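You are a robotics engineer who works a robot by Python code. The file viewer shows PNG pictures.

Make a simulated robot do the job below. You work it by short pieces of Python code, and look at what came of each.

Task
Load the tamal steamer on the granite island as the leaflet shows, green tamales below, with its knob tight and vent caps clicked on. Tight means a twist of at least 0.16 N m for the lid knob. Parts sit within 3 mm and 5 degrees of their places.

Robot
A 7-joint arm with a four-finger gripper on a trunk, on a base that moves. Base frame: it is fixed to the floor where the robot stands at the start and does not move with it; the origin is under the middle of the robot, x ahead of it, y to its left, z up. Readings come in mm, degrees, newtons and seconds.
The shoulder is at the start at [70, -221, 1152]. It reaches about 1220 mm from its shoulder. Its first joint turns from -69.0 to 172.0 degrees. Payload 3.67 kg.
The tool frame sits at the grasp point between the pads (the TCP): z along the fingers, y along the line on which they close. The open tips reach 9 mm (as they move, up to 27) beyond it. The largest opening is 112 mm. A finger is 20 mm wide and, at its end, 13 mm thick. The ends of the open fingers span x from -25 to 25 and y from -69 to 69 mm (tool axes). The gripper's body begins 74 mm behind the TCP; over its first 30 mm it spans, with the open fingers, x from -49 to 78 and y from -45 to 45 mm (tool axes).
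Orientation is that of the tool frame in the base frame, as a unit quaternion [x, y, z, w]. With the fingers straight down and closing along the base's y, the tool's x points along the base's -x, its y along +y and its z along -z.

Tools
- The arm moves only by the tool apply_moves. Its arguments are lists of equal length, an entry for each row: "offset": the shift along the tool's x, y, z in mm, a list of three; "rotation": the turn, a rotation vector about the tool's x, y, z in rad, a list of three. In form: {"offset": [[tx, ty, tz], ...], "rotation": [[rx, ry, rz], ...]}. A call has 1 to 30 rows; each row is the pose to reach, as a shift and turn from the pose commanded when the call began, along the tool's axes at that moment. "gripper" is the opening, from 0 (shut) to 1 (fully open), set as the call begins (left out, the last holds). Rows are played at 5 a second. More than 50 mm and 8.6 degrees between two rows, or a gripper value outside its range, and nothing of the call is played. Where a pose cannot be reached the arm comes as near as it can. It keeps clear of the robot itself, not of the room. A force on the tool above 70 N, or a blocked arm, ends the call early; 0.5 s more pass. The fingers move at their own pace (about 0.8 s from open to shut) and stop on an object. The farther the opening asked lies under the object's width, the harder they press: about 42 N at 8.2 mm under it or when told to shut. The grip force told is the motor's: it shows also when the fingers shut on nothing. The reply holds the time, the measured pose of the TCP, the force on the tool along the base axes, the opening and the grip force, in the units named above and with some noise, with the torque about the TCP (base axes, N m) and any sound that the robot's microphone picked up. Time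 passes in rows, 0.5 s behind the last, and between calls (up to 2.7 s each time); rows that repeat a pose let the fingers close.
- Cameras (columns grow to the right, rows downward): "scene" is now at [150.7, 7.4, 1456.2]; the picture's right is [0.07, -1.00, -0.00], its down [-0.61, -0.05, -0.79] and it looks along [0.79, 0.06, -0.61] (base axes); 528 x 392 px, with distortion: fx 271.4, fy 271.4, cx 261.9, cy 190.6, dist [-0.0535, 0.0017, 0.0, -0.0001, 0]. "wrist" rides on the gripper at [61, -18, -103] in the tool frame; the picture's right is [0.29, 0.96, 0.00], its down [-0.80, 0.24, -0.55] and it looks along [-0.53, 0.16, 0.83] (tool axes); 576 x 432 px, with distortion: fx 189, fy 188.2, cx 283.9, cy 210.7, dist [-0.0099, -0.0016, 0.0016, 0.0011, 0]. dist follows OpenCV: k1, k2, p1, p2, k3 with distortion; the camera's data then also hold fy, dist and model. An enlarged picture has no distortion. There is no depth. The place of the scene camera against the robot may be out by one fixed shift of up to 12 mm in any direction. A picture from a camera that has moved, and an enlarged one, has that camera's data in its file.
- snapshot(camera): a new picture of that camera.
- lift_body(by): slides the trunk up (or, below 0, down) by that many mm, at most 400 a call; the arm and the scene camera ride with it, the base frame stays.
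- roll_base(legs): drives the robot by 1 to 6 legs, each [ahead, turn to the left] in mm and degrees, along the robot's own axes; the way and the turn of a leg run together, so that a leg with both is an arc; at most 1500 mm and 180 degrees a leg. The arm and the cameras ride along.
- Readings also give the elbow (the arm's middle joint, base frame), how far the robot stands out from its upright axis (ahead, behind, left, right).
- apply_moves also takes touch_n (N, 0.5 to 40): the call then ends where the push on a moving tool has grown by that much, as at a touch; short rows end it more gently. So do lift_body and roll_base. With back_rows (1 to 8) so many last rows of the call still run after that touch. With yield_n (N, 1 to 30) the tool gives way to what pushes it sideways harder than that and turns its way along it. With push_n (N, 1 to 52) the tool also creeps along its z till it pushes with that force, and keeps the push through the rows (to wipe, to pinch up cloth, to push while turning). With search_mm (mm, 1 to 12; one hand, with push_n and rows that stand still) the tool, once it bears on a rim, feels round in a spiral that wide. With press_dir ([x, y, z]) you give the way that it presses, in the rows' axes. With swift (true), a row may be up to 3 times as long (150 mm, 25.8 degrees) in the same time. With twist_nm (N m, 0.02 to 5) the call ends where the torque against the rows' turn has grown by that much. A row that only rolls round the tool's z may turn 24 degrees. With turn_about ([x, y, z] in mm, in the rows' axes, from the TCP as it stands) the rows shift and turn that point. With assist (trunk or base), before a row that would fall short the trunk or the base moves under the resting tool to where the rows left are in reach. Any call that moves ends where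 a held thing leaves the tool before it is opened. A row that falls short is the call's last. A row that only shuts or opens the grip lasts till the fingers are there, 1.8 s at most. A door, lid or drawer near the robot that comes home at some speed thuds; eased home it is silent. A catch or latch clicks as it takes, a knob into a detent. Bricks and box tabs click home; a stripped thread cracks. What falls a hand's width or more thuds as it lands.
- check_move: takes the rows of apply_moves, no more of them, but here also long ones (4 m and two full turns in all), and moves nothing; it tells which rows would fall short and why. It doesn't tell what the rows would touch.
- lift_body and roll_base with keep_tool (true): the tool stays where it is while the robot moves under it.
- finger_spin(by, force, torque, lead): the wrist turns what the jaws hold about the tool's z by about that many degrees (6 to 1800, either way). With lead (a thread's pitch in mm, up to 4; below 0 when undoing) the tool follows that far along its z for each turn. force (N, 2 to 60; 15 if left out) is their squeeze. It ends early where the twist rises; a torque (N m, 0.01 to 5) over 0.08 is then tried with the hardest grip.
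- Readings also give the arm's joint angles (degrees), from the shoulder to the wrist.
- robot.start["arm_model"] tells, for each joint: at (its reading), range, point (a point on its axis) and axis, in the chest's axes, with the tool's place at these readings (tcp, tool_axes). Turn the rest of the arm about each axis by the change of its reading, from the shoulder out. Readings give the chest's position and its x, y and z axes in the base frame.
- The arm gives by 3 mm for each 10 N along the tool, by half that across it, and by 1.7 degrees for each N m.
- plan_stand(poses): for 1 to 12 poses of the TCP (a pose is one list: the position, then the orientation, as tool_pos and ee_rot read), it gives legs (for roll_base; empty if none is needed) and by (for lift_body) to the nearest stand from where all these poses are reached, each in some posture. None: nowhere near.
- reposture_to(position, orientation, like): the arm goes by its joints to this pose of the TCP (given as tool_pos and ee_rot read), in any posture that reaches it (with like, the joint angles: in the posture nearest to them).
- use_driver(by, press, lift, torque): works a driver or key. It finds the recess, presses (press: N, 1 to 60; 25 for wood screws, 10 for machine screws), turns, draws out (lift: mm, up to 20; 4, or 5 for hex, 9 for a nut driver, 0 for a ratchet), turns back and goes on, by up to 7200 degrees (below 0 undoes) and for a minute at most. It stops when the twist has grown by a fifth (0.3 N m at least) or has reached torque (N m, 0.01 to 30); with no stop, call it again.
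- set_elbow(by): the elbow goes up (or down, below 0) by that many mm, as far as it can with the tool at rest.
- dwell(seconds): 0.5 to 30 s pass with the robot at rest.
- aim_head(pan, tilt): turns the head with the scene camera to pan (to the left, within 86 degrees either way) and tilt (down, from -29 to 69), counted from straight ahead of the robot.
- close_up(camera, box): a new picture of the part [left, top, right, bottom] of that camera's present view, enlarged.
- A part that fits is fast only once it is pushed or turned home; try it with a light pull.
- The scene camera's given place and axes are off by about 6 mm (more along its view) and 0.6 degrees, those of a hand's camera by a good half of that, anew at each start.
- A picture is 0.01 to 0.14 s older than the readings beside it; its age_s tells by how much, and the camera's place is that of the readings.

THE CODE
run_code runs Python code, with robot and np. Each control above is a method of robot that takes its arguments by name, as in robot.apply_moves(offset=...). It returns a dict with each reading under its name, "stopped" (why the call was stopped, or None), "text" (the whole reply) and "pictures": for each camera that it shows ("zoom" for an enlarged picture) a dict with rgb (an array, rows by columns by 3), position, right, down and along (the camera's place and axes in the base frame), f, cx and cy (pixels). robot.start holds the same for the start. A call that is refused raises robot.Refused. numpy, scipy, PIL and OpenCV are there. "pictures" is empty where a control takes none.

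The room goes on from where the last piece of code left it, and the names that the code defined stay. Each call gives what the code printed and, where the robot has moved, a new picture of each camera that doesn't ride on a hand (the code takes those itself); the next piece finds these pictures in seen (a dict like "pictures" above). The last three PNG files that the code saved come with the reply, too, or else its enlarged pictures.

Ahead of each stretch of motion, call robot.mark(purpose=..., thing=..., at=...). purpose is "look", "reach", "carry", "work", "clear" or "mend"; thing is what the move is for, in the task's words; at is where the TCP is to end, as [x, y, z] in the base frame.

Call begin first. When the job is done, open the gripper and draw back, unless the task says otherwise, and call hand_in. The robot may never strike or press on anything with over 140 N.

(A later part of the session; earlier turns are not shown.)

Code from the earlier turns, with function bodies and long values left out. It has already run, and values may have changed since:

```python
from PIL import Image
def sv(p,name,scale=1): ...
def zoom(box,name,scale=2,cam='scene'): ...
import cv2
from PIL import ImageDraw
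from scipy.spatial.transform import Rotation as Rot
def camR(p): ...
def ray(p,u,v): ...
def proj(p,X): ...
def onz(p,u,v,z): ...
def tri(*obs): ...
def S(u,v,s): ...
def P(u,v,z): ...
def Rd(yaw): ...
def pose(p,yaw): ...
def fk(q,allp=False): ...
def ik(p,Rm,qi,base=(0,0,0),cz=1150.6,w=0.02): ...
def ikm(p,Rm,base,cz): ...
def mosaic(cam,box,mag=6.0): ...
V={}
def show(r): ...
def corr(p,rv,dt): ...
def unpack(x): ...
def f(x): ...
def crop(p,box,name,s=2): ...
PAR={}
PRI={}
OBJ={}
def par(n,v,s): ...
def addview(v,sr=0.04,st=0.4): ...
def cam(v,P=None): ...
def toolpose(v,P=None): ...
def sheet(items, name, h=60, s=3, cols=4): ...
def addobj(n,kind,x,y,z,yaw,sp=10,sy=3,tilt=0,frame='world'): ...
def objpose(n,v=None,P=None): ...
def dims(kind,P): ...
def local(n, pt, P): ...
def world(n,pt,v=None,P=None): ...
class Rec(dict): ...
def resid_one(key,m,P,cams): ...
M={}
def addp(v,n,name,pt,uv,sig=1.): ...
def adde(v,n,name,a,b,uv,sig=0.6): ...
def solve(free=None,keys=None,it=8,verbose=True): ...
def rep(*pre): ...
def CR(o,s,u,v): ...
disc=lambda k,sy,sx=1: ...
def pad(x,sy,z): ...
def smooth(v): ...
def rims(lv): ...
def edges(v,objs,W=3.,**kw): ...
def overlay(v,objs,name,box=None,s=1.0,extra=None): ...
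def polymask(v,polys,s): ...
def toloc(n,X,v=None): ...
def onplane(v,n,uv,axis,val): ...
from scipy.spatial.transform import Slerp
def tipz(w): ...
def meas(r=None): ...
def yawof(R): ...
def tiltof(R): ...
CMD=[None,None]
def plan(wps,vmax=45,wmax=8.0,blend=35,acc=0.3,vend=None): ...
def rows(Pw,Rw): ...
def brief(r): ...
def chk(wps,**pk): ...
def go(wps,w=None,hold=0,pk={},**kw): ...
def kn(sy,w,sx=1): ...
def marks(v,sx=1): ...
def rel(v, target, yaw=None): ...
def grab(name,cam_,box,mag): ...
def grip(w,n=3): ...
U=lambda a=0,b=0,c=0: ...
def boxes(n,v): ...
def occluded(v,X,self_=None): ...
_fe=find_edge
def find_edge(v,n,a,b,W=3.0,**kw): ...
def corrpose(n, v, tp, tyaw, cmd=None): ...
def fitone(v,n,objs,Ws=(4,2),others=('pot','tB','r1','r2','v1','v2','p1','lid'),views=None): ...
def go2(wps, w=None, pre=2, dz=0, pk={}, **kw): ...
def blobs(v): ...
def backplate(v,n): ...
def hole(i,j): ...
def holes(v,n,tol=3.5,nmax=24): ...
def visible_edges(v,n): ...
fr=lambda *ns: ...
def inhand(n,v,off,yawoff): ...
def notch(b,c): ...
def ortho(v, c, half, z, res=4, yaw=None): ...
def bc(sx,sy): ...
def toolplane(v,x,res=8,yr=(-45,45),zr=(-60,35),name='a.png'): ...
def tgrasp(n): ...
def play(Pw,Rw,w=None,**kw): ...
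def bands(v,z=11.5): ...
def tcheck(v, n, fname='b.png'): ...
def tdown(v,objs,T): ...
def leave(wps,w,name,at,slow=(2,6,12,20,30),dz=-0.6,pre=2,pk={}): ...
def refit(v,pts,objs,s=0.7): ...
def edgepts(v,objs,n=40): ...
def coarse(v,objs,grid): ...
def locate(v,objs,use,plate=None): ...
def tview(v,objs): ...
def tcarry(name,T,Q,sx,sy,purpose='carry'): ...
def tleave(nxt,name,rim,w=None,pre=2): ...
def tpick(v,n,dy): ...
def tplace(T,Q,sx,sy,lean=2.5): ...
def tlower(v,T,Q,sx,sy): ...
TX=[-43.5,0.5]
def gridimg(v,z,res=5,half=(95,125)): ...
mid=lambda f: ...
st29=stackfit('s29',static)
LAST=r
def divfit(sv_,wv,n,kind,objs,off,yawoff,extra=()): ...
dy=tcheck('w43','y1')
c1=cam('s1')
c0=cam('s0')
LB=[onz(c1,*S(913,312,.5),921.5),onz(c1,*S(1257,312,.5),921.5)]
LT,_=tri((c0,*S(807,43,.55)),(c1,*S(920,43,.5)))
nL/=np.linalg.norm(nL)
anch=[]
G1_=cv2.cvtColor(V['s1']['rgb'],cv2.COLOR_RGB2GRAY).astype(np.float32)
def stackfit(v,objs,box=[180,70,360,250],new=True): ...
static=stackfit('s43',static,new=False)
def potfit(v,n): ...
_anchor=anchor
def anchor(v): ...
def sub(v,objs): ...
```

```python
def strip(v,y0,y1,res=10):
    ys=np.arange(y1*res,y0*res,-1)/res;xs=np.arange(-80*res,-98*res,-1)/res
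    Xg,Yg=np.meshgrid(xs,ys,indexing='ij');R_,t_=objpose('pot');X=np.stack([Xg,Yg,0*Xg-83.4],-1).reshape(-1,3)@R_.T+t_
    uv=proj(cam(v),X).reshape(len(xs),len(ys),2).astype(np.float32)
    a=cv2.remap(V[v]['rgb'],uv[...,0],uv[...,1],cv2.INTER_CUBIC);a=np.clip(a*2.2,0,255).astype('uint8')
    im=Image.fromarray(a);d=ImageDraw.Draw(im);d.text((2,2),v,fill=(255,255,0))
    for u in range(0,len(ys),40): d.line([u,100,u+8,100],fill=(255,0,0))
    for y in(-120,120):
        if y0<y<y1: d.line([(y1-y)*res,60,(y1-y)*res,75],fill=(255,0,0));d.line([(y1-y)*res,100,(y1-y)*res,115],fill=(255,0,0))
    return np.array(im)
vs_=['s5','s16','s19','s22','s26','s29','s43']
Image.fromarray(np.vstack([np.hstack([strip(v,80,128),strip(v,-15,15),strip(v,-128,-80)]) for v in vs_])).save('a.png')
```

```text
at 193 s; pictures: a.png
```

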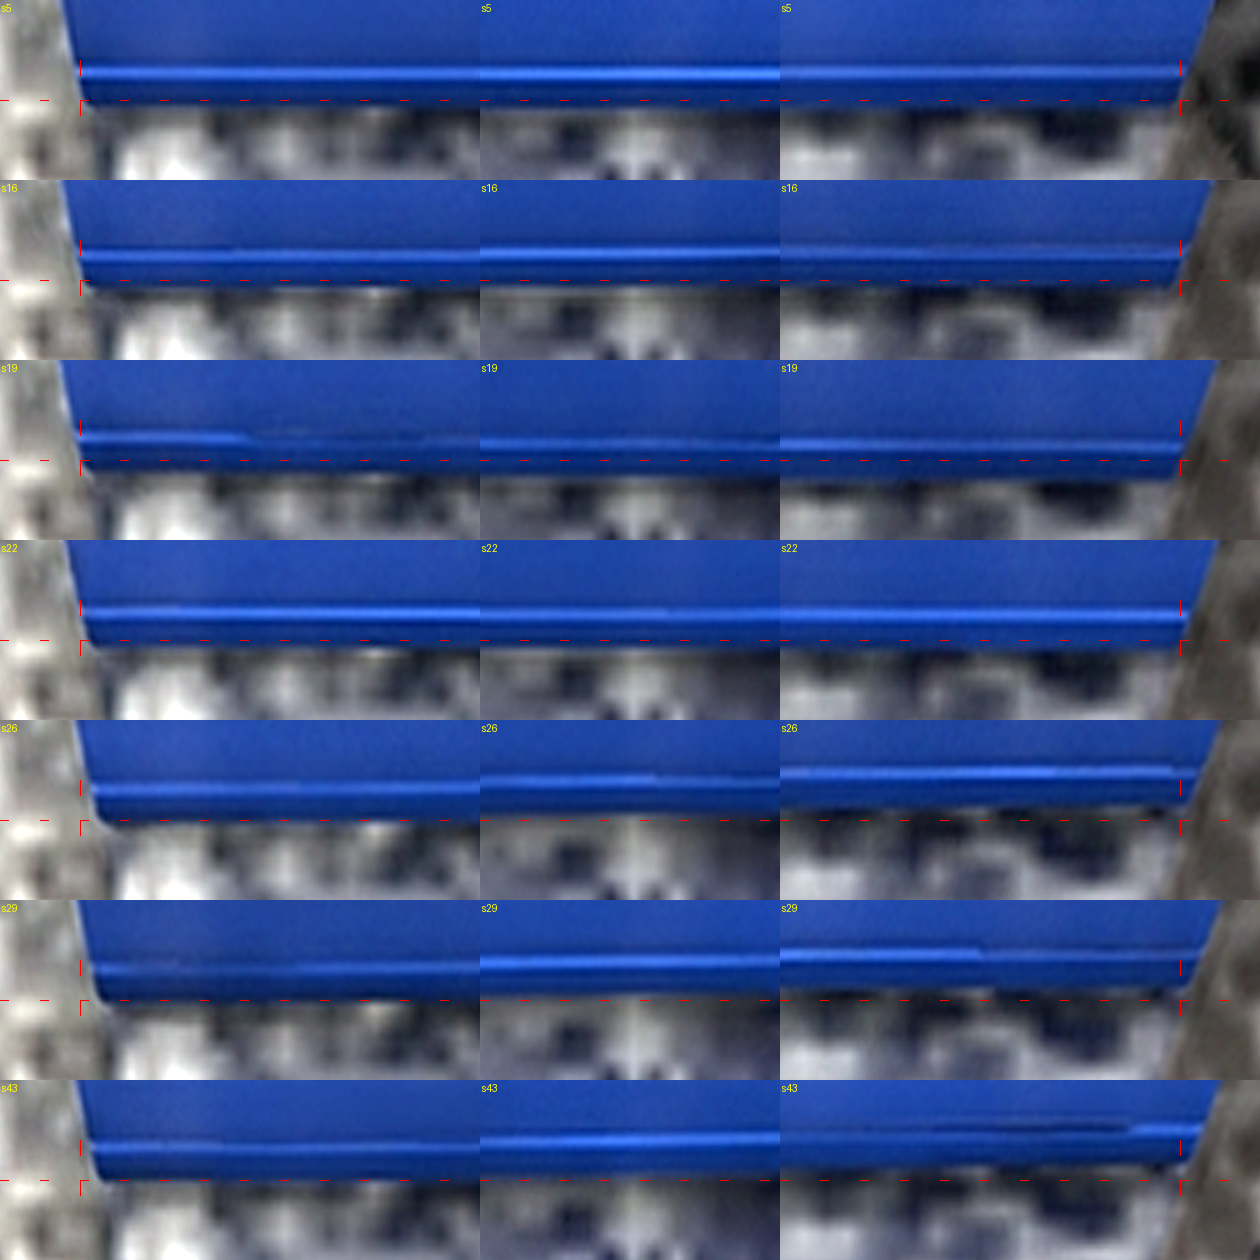

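```python
def tplace(T,Q,sx,sy,lean=2.5):
    yy=PAR[Q+'.yaw'];c=world('pot',lambda P:(TX[0],sy*62+TX[1],0));c[2]=PAR[Q+'.z']+13
    R=Rot.from_euler('z',yy,degrees=True)*Rot.from_euler('y',-sx*lean,degrees=True)*Rd(90)
    return c,R
def tcarry(name,T,Q,sx,sy,purpose='carry'):
    c,R=tplace(T,Q,sx,sy);p=c+R.apply([0,0,-28.5]);p0=CMD[0].copy();R0=CMD[1]
    robot.mark(purpose=purpose,thing=name,at=p.tolist())
    hz=p[2]+58;up=hz+12-p0[2];near=p0[1]>-200
    mid=lambda f:Slerp([0,1],Rot.concatenate([R0,R]))(f)
    d=p-p0;d[2]=0;d/=np.linalg.norm(d)
    w=[(p0+[0,0,up],mid(0.12),22)] if near else [(p0+[0,0,40],R0,15),(p0+[0,0,up]+d*10,mid(0.3),35)]
    return go(w+[(p+[0,0,70]-d*22,mid(0.9),18),(p+[0,0,58],R)],pk=dict(vmax=42,acc=0.28))
TX=[44.1,0.8]
tpick('w43','y1',dy)
tcarry('yellow tamal 1',static[1],static[2],1,1)
tview('w44',static);bands('w44',15);overlay('w44',static[1:2]+static[3:5]+['lid'],'b.png',None,0.7)
```

```text
rows 4
t=193.7 stop=None pos=[764.9, -163.5, 972.8] F=[0.0, 0.3, 0.1] T=[-0.02, 0.01, 0.0] w=58.0 g=0.1 q=[155.4, 33.9, 2.7, 121.8, -50.3, -42.9, 47.3]
   > joints allow a turn about the tool's z of: [210.0, -230.0]
   tcp [ 764.47 -163.4   971.88] yaw -1.55 tilt [0.26 0.01] err [-0.16  1.49 -0.37] yawerr 0.08
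t=194.9 stop=None pos=[764.5, -163.8, 972.5] F=[-0.6, 0.4, -0.2] T=[-0.01, -0.01, 0.02] w=48.0 g=41.7 q=[155.4, 33.9, 2.7, 121.9, -50.3, -42.8, 47.3]
   > mean force: [-0.34, 0.1, 0.48]
   > joints allow a turn about the tool's z of: [210.0, -230.0]
   tcp [ 764.02 -163.7   971.58] yaw -1.57 tilt [0.26 0.01] err [-0.61  1.18 -0.67] yawerr 0.07
Traceback (most recent call last):
  File "code97", line 14, in <module>
    tpick('w43','y1',dy)
    ~~~~~^^^^^^^^^^^^^^^
  File "code72", line 4, in tpick
    r=grip(39.5,2);assert 41<r['width']<45 and r['grasp_force']>8
                          ^^^^^^^^^^^^^^^^^^^^^^^^^^^^^^^^^^^^^^^
AssertionError
at 195 s; pictures: scene
```

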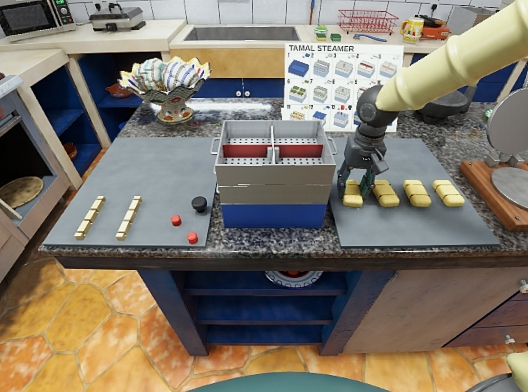

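```python
print(LAST['text'])
grab('w44a','wrist',[180,60,420,280],4);sv(V['w44a'],'b.png',1.1);bands('w44a',15)
grab('s44a','scene',[320,140,408,215],6);sv(V['s44a'],'a.png',1.8)
```

```text
time_s: 194.9
tool_pos: [764.5, -163.8, 972.5]
ee_rot: [0.015, 1.0, 0.002, 0.001]
force: [-0.6, 0.4, -0.2]
mean force: [-0.34, 0.1, 0.48]
torque: [-0.01, -0.01, 0.02]
width: 48.0
grasp_force: 41.7
joint angles: [155.4, 33.9, 2.7, 121.9, -50.3, -42.8, 47.3]
elbow: [503.2, -391.3, 1530.3]
joints allow a turn about the tool's z of: [210.0, -230.0]
trunk travel left (down, up): [-599.0, 241.0]
robot x, y, heading: [80.4, 12.0, 17.0]
stands out: [668.0, 280.0, 300.0, 602.0]
chest position: [83.1, 11.8, 1150.6]
chest axes: [[0.9557, 0.2943, -0.0001], [-0.2943, 0.9557, 0.0004], [0.0002, -0.0004, 1.0]]
head pan, tilt: [-12.9, 43.1]
bands [[19.5, 19.1, 19.6, 19.6, 19.6], [-20.6, -20.4, -20.5, -20.5, -20.4]] -> x -0.5 z 15.02
at 195 s; pictures: b.png, a.png
```

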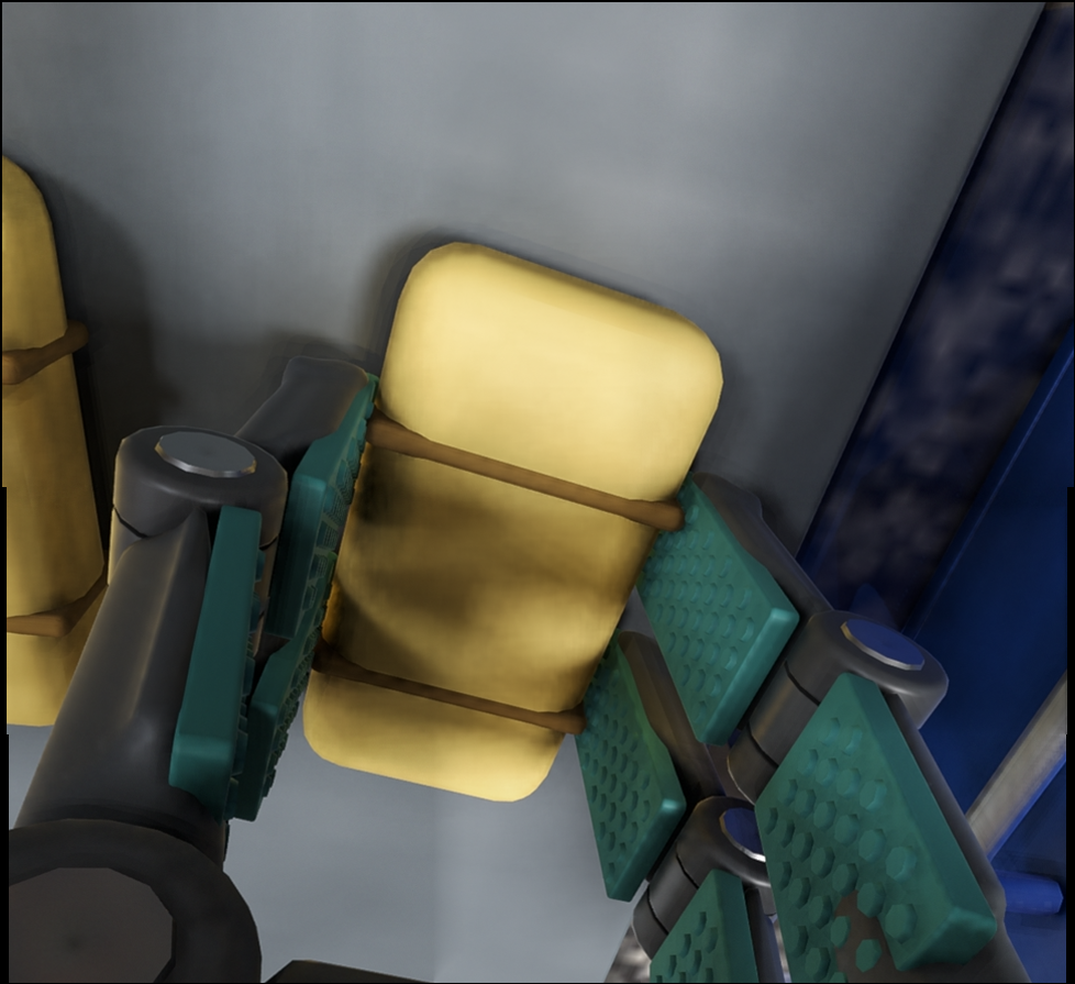

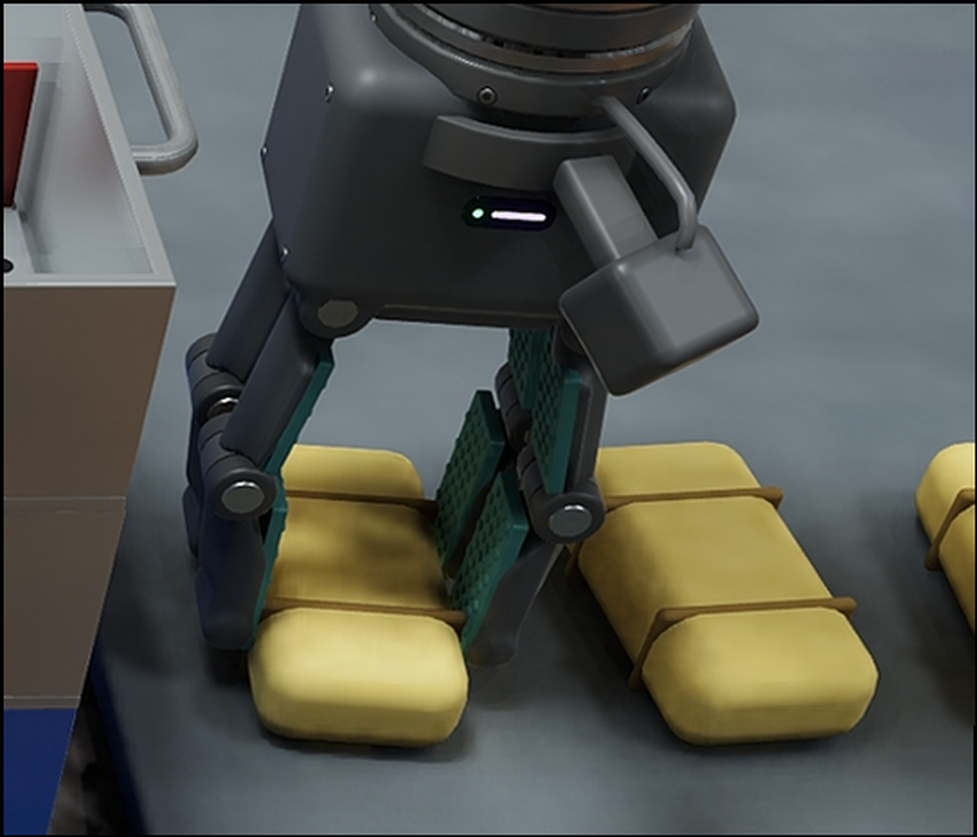

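```python
ex=[world('g',kn(sy,w_),'w44a') for sy in(-1,1) for w_ in(43,48)]
print(proj(cam('w44a'),ex)*1.1)
print('seen discs: left (206,453), right (884,643)')
```

```text
[[230.37 456.55]
 [203.33 450.42]
 [864.89 635.58]
 [886.29 642.92]]
seen discs: left (206,453), right (884,643)
at 195 s; pictures: none, as the robot has not moved
```

```python
def padpts(v,w_): 
    R_,t_=toolpose(v);z=tipz(w_);return [t_+R_@np.array([x,sy*w_/2,z+dz]) for x in(24.6,5.4,-5.4,-24.6) for sy in(-1,1) for dz in(0,-44)]
overlay('w44a',[],'a.png',None,1.0,extra=padpts('w44a',48))
overlay('w28',[],'b.png',(320,380,1050,920),1.33,extra=padpts('w28',47.9))
overlay('w27',[],'c.png',(320,380,1050,920),1.33,extra=padpts('w27',42.8))
```

```text
at 195 s; pictures: a.png, b.png, c.png
```

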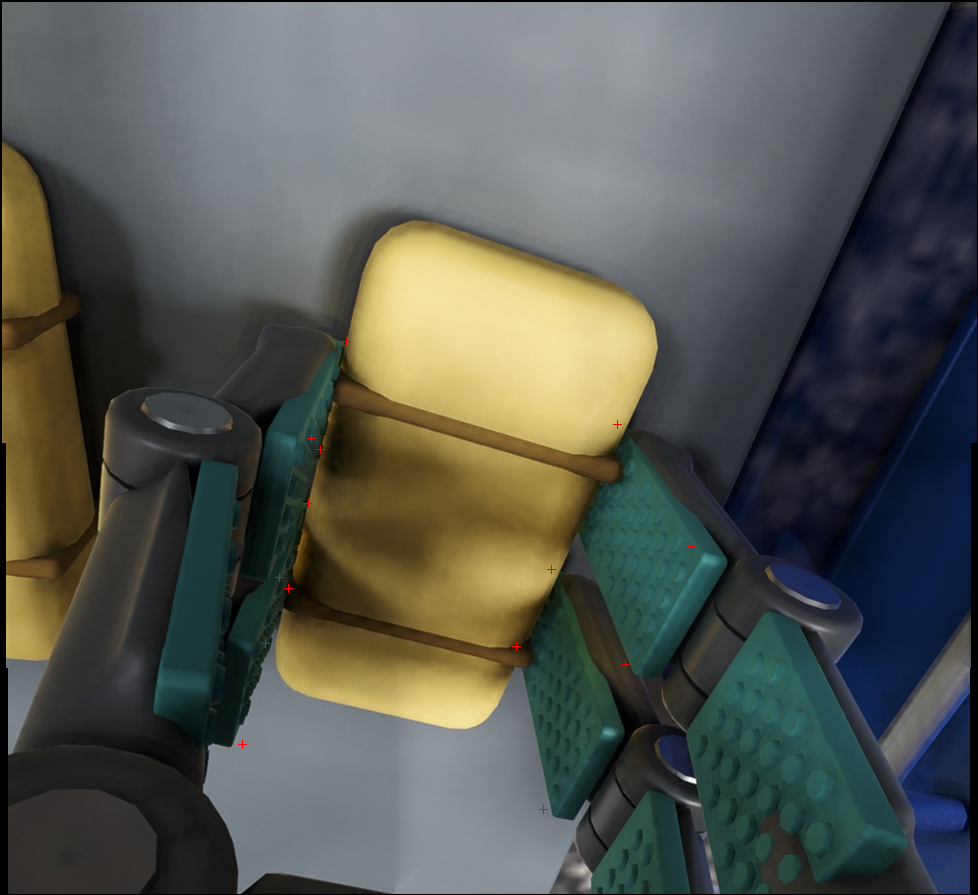

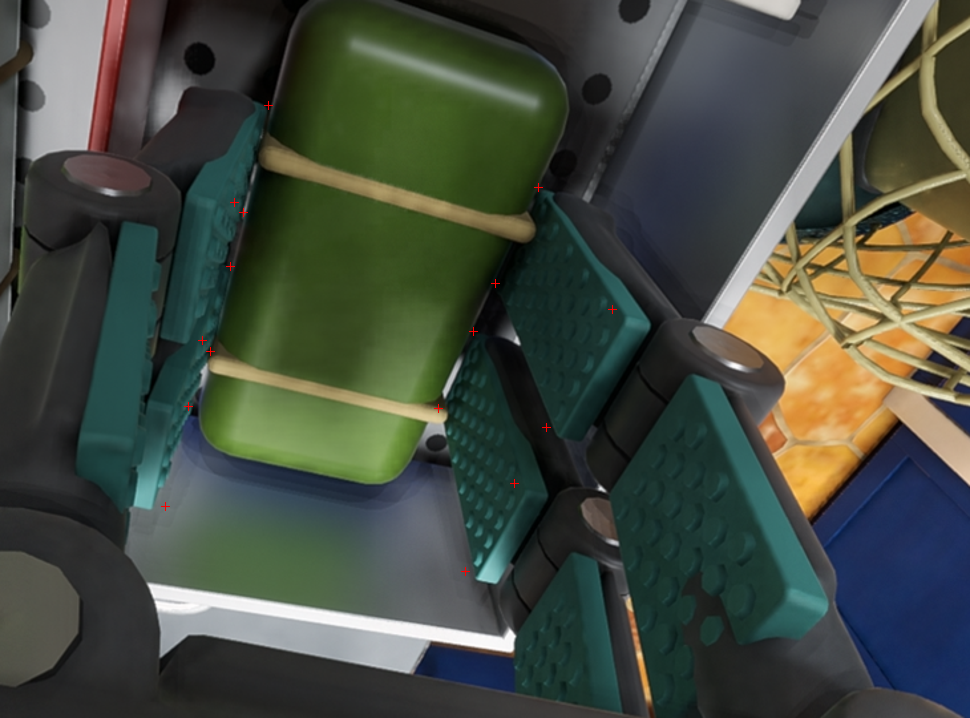

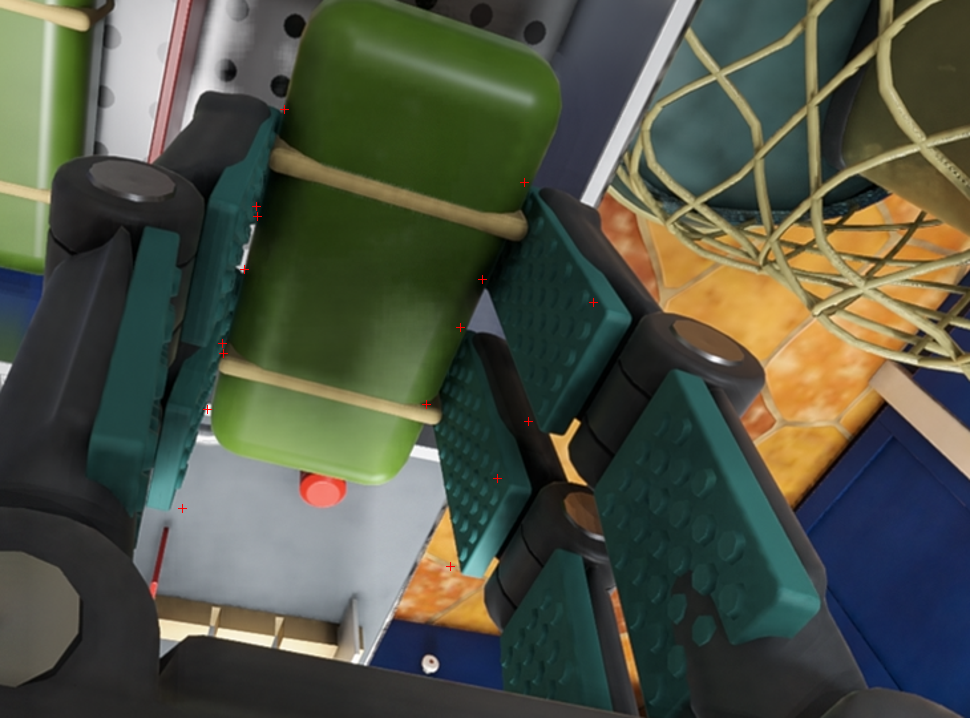

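```python
robot.mark(purpose='reach',thing='yellow tamal 1',at=CMD[0].tolist())
r=grip(44.5,2)
grab('w44b','wrist',[180,60,420,280],4);overlay('w44b',[],'b.png',None,0.9,extra=padpts('w44b',r['width']));bands('w44b',15)
```

```text
t=195.7 stop=None pos=[765.1, -165.2, 972.0] F=[-0.9, -0.9, -0.3] T=[0.02, 0.02, 0.0] w=48.0 g=17.7 q=[155.5, 33.9, 2.6, 121.8, -50.2, -42.9, 47.2]
   > mean force: [0.21, 0.18, 0.18]
   > joints allow a turn about the tool's z of: [210.0, -230.0]
   tcp [ 764.64 -164.8   972.26] yaw -1.65 tilt [0.26 0.05] err [0.01 0.09 0.01] yawerr -0.02
bands [[19.5, 19.4, 19.6, 19.6, 19.6], [-20.6, -20.4, -20.5, -20.5, -20.5]] -> x -0.37 z 14.78
at 196 s; pictures: scene, b.png
```

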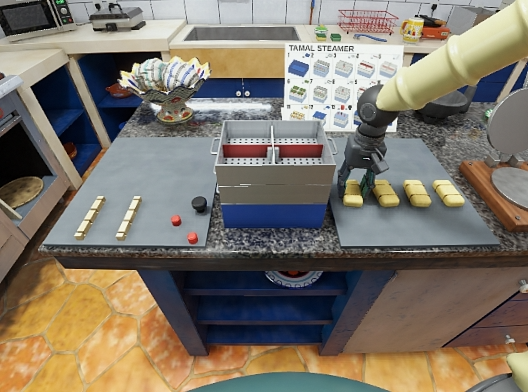

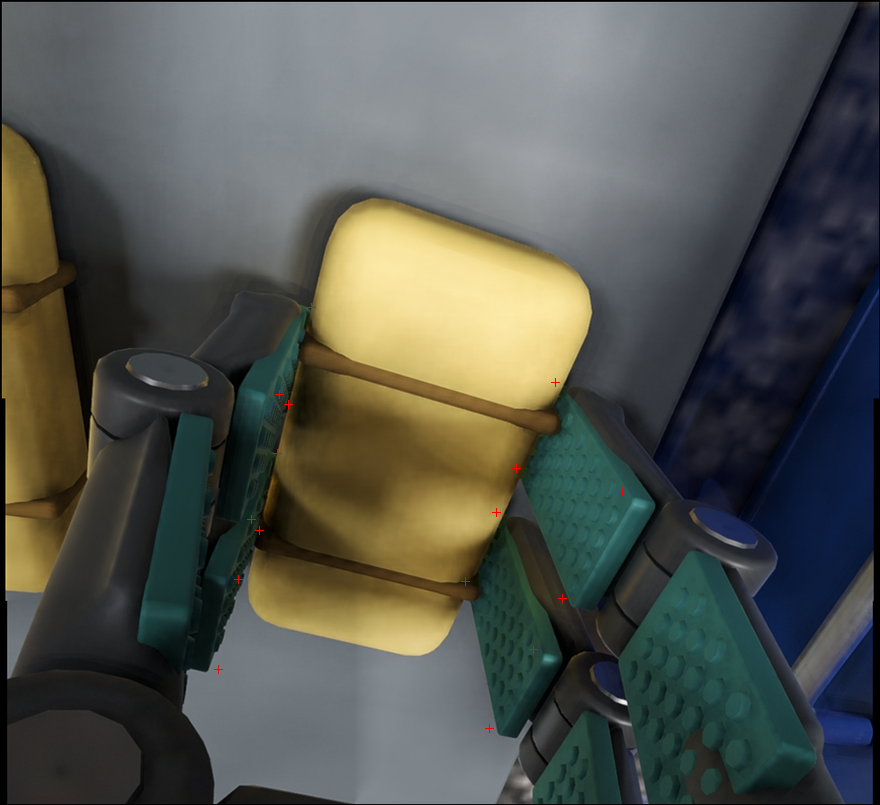

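```python
import inspect,dis
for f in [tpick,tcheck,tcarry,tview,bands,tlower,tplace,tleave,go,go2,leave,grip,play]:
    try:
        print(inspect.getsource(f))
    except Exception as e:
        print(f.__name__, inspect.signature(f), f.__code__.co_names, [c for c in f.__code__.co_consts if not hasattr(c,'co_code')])
print(CMD[0],TX,static)
print(LAST['text'])
```

```text
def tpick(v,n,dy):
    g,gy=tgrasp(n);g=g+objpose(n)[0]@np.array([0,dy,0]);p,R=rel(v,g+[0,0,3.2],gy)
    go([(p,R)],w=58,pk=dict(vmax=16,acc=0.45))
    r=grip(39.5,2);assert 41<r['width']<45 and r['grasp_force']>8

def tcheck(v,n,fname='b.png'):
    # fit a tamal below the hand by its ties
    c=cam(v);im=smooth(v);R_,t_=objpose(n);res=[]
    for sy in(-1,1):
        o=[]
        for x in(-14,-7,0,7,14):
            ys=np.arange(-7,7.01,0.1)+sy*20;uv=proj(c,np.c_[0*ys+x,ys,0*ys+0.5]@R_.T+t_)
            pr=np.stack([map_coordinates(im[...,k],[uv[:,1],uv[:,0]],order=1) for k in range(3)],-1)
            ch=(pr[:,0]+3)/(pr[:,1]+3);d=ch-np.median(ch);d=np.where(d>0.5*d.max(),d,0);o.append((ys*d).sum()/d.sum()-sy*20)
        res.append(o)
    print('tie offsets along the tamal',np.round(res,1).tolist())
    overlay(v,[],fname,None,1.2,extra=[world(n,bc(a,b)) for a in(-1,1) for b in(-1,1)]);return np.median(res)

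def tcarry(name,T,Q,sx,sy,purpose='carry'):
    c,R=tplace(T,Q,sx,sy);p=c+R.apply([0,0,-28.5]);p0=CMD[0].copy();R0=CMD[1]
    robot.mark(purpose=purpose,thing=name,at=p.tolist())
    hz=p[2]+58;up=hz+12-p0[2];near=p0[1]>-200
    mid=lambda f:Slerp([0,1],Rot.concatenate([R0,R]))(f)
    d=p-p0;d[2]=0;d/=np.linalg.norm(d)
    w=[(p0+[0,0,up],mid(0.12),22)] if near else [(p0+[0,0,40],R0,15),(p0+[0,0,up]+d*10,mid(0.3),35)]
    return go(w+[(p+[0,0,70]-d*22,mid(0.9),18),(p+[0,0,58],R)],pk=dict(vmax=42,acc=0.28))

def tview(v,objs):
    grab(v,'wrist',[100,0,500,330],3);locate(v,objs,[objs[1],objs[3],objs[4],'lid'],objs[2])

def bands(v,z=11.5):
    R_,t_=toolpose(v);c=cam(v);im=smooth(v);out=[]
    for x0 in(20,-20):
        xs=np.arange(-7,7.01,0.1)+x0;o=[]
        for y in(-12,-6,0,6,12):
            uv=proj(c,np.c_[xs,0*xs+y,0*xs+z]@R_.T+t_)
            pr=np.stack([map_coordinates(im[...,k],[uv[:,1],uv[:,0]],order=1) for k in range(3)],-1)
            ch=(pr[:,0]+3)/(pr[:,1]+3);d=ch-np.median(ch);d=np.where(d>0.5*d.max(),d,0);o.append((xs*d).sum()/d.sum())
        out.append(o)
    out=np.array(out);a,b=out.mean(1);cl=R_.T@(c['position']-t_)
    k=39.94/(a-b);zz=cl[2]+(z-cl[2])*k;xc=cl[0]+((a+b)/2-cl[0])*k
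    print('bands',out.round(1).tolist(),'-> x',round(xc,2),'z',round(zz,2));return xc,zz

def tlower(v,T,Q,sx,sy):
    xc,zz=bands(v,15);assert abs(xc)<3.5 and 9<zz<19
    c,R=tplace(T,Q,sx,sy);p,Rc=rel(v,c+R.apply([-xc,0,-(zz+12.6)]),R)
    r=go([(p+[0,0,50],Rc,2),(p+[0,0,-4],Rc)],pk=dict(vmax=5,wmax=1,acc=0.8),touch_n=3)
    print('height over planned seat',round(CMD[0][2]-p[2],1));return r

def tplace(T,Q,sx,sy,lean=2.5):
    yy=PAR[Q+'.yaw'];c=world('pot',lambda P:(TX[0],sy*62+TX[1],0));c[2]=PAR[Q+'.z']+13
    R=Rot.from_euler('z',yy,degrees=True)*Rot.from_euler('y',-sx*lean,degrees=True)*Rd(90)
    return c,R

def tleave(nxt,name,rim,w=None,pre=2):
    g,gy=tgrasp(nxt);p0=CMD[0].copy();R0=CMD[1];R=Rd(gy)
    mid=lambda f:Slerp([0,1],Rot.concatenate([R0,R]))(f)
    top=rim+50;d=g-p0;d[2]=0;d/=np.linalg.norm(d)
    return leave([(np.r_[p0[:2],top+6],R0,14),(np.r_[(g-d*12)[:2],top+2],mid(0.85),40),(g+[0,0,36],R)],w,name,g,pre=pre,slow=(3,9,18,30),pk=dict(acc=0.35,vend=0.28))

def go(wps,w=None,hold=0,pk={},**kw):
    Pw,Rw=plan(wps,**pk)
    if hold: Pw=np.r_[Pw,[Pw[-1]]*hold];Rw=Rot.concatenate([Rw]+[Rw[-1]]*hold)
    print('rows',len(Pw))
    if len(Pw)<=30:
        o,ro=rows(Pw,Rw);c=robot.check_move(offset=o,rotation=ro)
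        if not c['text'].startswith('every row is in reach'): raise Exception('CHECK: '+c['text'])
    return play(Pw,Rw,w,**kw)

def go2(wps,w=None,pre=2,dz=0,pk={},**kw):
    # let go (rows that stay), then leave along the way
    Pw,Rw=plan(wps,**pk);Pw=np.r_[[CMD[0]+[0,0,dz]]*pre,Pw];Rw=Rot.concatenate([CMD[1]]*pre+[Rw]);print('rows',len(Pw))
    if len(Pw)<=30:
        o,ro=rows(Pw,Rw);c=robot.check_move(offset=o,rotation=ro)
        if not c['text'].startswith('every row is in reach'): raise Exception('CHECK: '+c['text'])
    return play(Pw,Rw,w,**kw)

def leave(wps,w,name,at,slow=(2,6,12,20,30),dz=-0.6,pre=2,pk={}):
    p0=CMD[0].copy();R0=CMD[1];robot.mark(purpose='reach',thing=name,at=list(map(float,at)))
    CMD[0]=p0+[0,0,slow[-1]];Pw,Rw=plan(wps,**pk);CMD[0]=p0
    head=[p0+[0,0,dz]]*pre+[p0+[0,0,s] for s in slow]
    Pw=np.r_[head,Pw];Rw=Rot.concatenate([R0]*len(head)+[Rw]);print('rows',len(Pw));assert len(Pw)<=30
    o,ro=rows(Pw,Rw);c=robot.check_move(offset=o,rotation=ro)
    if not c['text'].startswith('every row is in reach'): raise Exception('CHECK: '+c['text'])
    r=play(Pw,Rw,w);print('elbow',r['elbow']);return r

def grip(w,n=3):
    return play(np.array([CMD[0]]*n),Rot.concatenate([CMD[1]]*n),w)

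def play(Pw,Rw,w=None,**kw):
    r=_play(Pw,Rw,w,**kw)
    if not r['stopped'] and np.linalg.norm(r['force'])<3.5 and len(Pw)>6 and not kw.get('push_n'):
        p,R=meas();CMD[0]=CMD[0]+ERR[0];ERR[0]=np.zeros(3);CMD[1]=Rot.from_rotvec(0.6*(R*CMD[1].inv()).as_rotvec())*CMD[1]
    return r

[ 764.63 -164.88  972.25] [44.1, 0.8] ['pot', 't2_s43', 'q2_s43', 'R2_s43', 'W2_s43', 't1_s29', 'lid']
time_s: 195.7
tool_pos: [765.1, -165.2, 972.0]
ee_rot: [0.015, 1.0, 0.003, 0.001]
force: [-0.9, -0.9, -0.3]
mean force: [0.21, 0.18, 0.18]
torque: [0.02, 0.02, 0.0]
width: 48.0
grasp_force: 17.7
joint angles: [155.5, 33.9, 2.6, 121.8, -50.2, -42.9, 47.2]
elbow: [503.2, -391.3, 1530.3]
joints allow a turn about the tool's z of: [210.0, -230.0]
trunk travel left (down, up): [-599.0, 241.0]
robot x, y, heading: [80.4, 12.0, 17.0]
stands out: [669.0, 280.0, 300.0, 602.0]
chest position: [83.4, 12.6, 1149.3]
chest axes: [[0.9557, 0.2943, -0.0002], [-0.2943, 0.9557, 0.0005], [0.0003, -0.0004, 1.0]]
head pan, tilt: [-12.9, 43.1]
at 196 s; pictures: none, as the robot has not moved
```

```python
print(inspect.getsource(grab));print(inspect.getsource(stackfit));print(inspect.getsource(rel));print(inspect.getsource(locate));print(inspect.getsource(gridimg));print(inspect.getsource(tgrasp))
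grab('w45z','wrist')
grab('s45z','scene')
from PIL import Image
Image.fromarray(V['w45z']['rgb']).resize((1152,864),Image.BICUBIC).save('a.png')
Image.fromarray(V['s45z']['rgb']).resize((1056,784),Image.BICUBIC).save('b.png')
```

```text
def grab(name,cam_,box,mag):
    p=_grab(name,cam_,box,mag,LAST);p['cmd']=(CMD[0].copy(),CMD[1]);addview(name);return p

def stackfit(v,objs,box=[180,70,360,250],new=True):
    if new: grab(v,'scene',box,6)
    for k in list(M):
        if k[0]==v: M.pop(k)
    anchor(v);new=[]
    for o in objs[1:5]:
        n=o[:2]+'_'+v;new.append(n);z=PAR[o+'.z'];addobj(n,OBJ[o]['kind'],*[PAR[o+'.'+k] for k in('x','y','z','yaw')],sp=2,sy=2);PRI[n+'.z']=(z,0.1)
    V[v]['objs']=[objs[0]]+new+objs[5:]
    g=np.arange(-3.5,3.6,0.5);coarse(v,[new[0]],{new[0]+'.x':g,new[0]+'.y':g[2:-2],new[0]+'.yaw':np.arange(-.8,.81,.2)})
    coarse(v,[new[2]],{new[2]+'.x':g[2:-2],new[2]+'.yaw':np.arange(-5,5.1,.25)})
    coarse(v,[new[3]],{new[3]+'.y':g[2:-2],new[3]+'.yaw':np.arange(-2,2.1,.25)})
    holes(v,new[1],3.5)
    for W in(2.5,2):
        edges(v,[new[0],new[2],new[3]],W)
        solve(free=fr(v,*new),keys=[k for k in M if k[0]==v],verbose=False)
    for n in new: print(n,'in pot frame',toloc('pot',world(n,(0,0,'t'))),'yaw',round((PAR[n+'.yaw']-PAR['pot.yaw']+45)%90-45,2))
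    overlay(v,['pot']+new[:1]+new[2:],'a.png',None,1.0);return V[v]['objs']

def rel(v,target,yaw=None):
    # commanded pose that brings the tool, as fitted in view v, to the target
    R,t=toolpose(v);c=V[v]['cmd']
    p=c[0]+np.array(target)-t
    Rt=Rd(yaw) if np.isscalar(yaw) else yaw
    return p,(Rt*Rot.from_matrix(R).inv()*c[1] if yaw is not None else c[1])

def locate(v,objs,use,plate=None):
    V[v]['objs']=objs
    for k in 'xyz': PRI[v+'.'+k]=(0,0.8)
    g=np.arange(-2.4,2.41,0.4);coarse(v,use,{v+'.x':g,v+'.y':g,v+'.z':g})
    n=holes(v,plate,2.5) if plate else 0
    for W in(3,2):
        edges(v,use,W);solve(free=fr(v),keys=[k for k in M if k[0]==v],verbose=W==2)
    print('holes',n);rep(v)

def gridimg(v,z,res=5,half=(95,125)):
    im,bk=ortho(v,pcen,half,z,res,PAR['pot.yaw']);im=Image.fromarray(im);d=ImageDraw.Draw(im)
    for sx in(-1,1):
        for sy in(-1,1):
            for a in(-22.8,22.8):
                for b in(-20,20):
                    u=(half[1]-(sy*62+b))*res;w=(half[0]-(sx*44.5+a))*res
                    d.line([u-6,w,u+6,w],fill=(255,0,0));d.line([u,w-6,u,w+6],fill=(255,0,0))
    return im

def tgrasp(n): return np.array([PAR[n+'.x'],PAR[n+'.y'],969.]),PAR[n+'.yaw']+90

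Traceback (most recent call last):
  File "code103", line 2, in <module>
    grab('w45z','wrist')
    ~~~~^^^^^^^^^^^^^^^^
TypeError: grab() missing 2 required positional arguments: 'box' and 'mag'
at 196 s; pictures: none, as the robot has not moved
```

```python
a=robot.snapshot(camera='wrist')['pictures']['wrist']['rgb'];b=robot.snapshot(camera='scene')['pictures']['scene']['rgb']
from PIL import Image
Image.fromarray(a).resize((1152,864),Image.BICUBIC).save('a.png')
Image.fromarray(b).resize((1056,784),Image.BICUBIC).save('b.png')
```

```text
at 196 s; pictures: a.png, b.png
```

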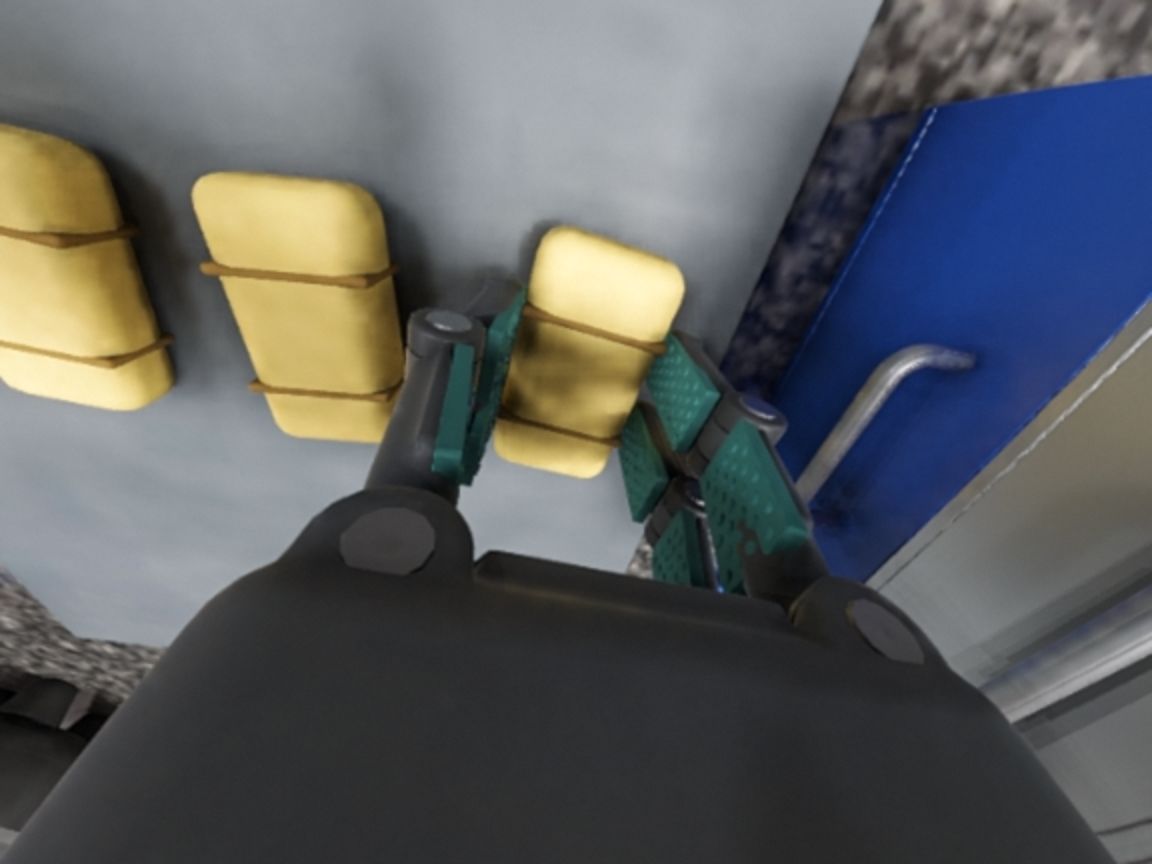

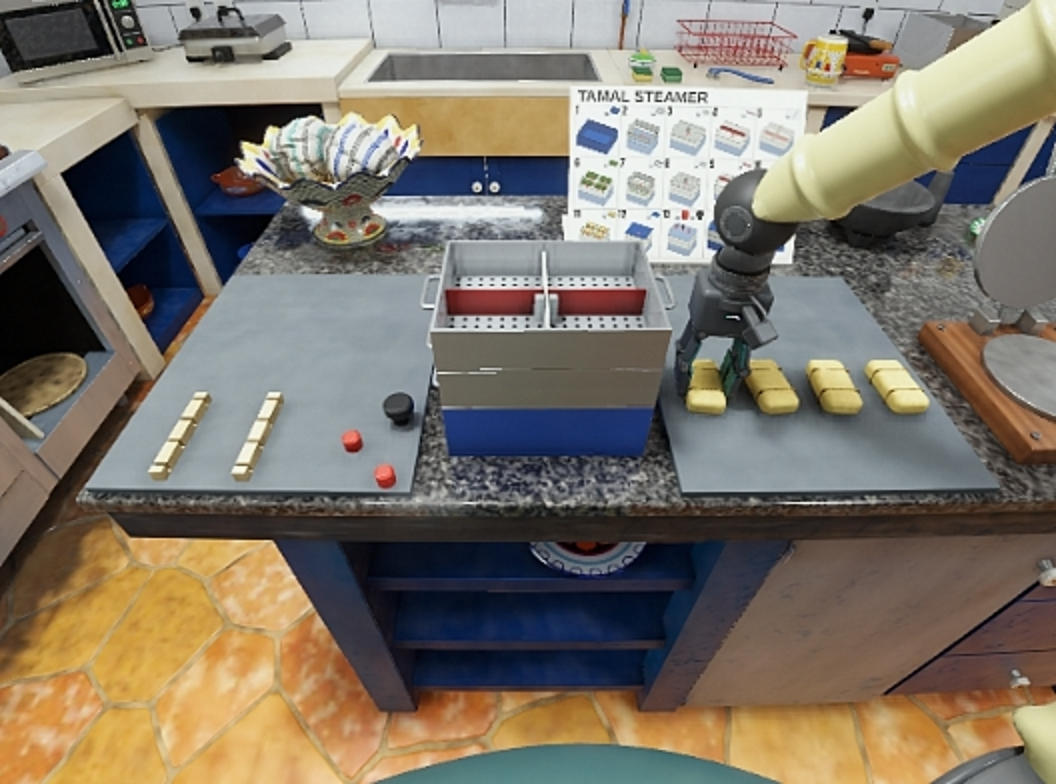

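```python
ims=[]
for v,n in [('w44a','y1'),('w44b','y1'),('w44a','y2'),('w15','g1'),('w16','g1'),('w17','g1')]:
    try:
        im,bk=ortho(v,(PAR[n+'.x'],PAR[n+'.y']),(55,40),931.7+13,5,PAR[n+'.yaw']+90)
        print(v,n,V[v]['tool'][0],V[v]['width']);ims.append(im)
    except Exception as e: print(v,e)
Image.fromarray(np.vstack([np.hstack(ims[:3]),np.hstack(ims[3:6])])).save('a.png')
for v in sorted([k for k in V if k[0]=='w'],key=lambda s:int(''.join(c for c in s if c.isdigit()))): print(v,V[v]['tool'][0],V[v]['width'])
```

```text
w44a y1 [ 764.5 -163.8  972.5] 48.0
w44b y1 [ 765.1 -165.2  972. ] 48.0
w44a y2 [ 764.5 -163.8  972.5] 48.0
w15 g1 [ 773.9  115.7 1049.6] 42.5
w16 g1 [ 664.4 -262.3 1006.2] 47.0
w17 g1 [ 700.   -15.5 1105.2] 42.4
Traceback (most recent call last):
  File "code106", line 8, in <module>
    for v in sorted([k for k in V if k[0]=='w'],key=lambda s:int(''.join(c for c in s if c.isdigit()))): print(v,V[v]['tool'][0],V[v]['width'])
                                                                                                                                 ~~~~^^^^^^^^^
KeyError: 'width'
at 196 s; pictures: a.png
```

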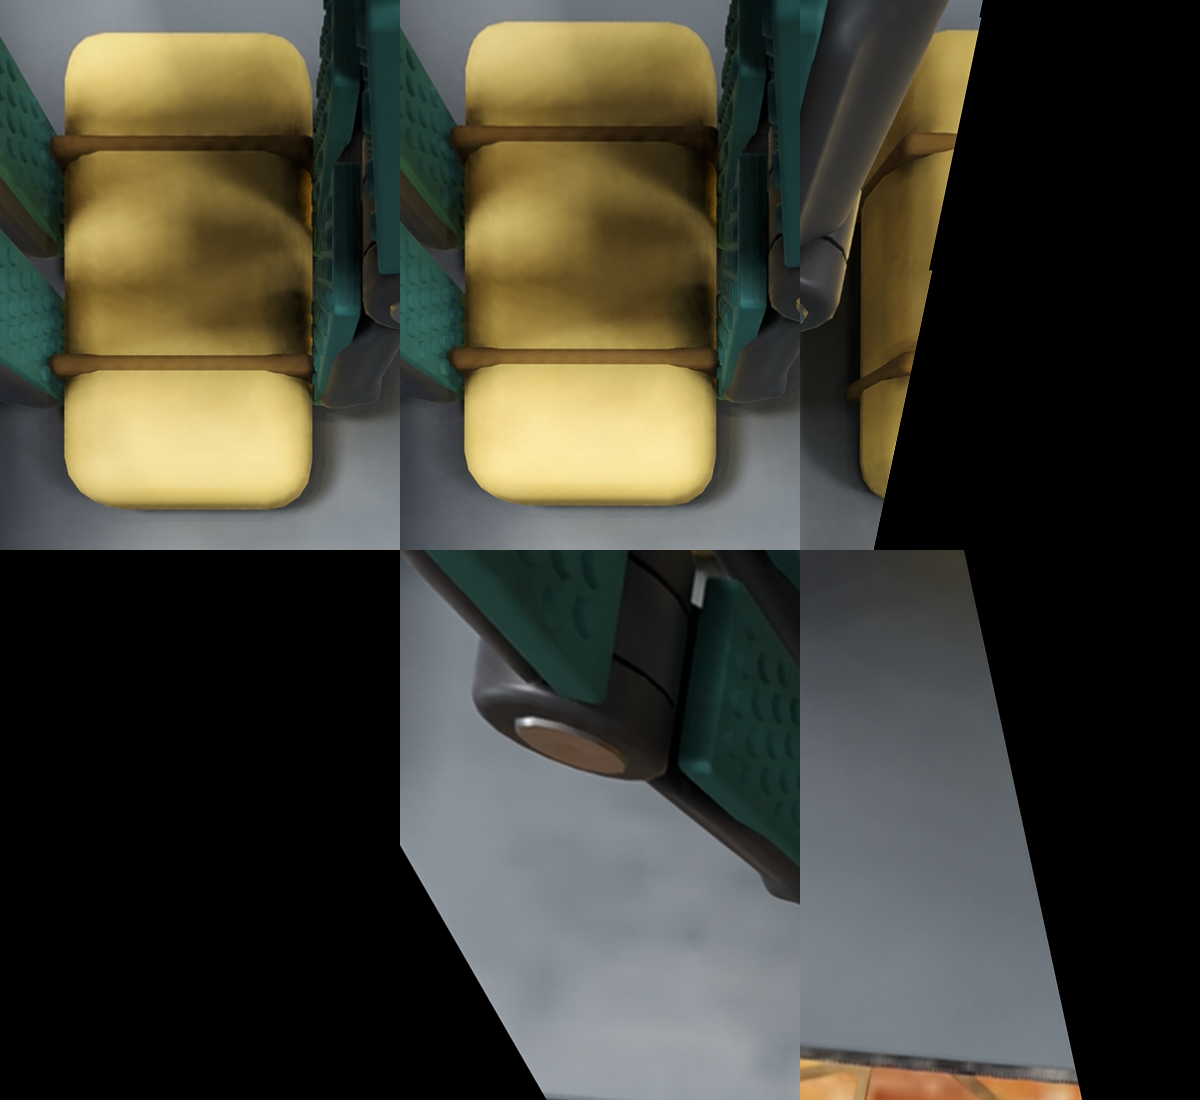

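```python
def toolortho(v,z,half=(55,45),res=5):
    R_,t_=toolpose(v);a=np.arange(-half[0]*res,half[0]*res)/res;b=np.arange(-half[1]*res,half[1]*res)/res
    A,B=np.meshgrid(-a,b,indexing='ij');X=np.stack([A,B,0*A+z],-1).reshape(-1,3)@R_.T+t_
    uv=proj(cam(v),X).reshape(len(a),len(b),2).astype(np.float32)
    return cv2.remap(V[v]['rgb'],uv[...,0],uv[...,1],cv2.INTER_CUBIC)
for v in sorted([k for k in V if k[0]=='w'],key=lambda s:int(''.join(c for c in s if c.isdigit()))): print(v,V[v]['tool'][0],V[v].get('width'))
ims=[]
for v in ['w15','w17','w44b']:
    xc,zz=bands(v,13);ims.append(toolortho(v,zz+8))
Image.fromarray(np.hstack(ims)).save('a.png')
```

```text
w0 [ 510.1  169.1 1216.5] None
w1 [ 521.   324.7 1215.4] 111.9
w2 [ 888.6  225.5 1040.2] 40.1
w3 [ 826.5   55.  1080.4] 4.2
w5 [ 943.4 -191.7 1008.9] 47.7
w6 [ 738.1   48.9 1107.3] 26.1
w7 [ 736.1   47.7 1043. ] 26.1
w8 [ 651.1  491.5 1014.6] 36.5
w9 [ 732.8   92.3 1110.2] 3.0
w10 [ 732.8   91.3 1054.6] 3.0
w11 [ 779.1   53.4 1110.8] 2.7
w13 [ 656.7 -174.  1009. ] 60.1
w14 [ 774.2  113.9 1109.1] 42.5
w15 [ 773.9  115.7 1049.6] 42.5
w16 [ 664.4 -262.3 1006.2] 47.0
w17 [ 700.   -15.5 1105.2] 42.4
w18 [ 698.7  -14.9 1050.5] 42.4
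w19 [ 672.7 -353.2 1002.7] 46.4
w20 [ 783.8   -9.9 1107.5] 43.1
w21 [ 783.6  -10.7 1051.7] 43.1
w22 [ 679.5 -442.7 1005.3] 46.4
w23 [ 678.7 -442.9  995.7] 42.8
w24 [ 784.8   -7.6 1106.7] 42.8
w25 [ 785.3  -11.4 1050.2] 48.7
w26 [ 677.4 -443.6 1004.8] 48.7
w27 [ 692.1  106.4 1108.5] 42.8
w28 [ 691.1  106.2 1052.5] 47.9
w29 [ 875.9  418.8 1039.7] 47.9
w30 [ 876.   419.  1039.5] 47.9
w31 [ 822.9   55.3 1133.8] 4.0
w33 [ 957.6 -380.6 1006.7] 47.5
w34 [ 737.    48.5 1158. ] 25.7
w35 [ 736.1   48.8 1099.4] 25.7
w36 [687.3 495.4 997. ] 36.4
w37 [ 732.1   88.4 1164.6] 2.9
w38 [ 736.    92.7 1110.6] 2.9
w39 [578.4 486.7 994.3] 22.0
w40 [ 783.1   50.9 1164. ] 2.9
w41 [ 781.3   51.4 1126.8] 2.9
w41z [ 781.3   51.4 1126.8] 2.9
w43 [ 765.5 -165.3 1006.7] 58.0
w44a [ 764.5 -163.8  972.5] 48.0
w44b [ 765.1 -165.2  972. ] 48.0
bands [[19.3, 19.3, 19.3, 19.3, 19.4], [-21.2, -21.1, -21.1, -21.2, -21.1]] -> x -0.12 z 11.47
bands [[20.6, 20.6, 20.5, 20.6, 20.6], [-19.7, -19.6, -19.6, -19.6, -19.6]] -> x 0.83 z 12.29
bands [[18.8, 19.0, 20.3, 20.3, 20.2], [-19.2, -19.1, -19.1, -19.2, -19.2]] -> x -1.35 z 16.21
at 196 s; pictures: a.png
```

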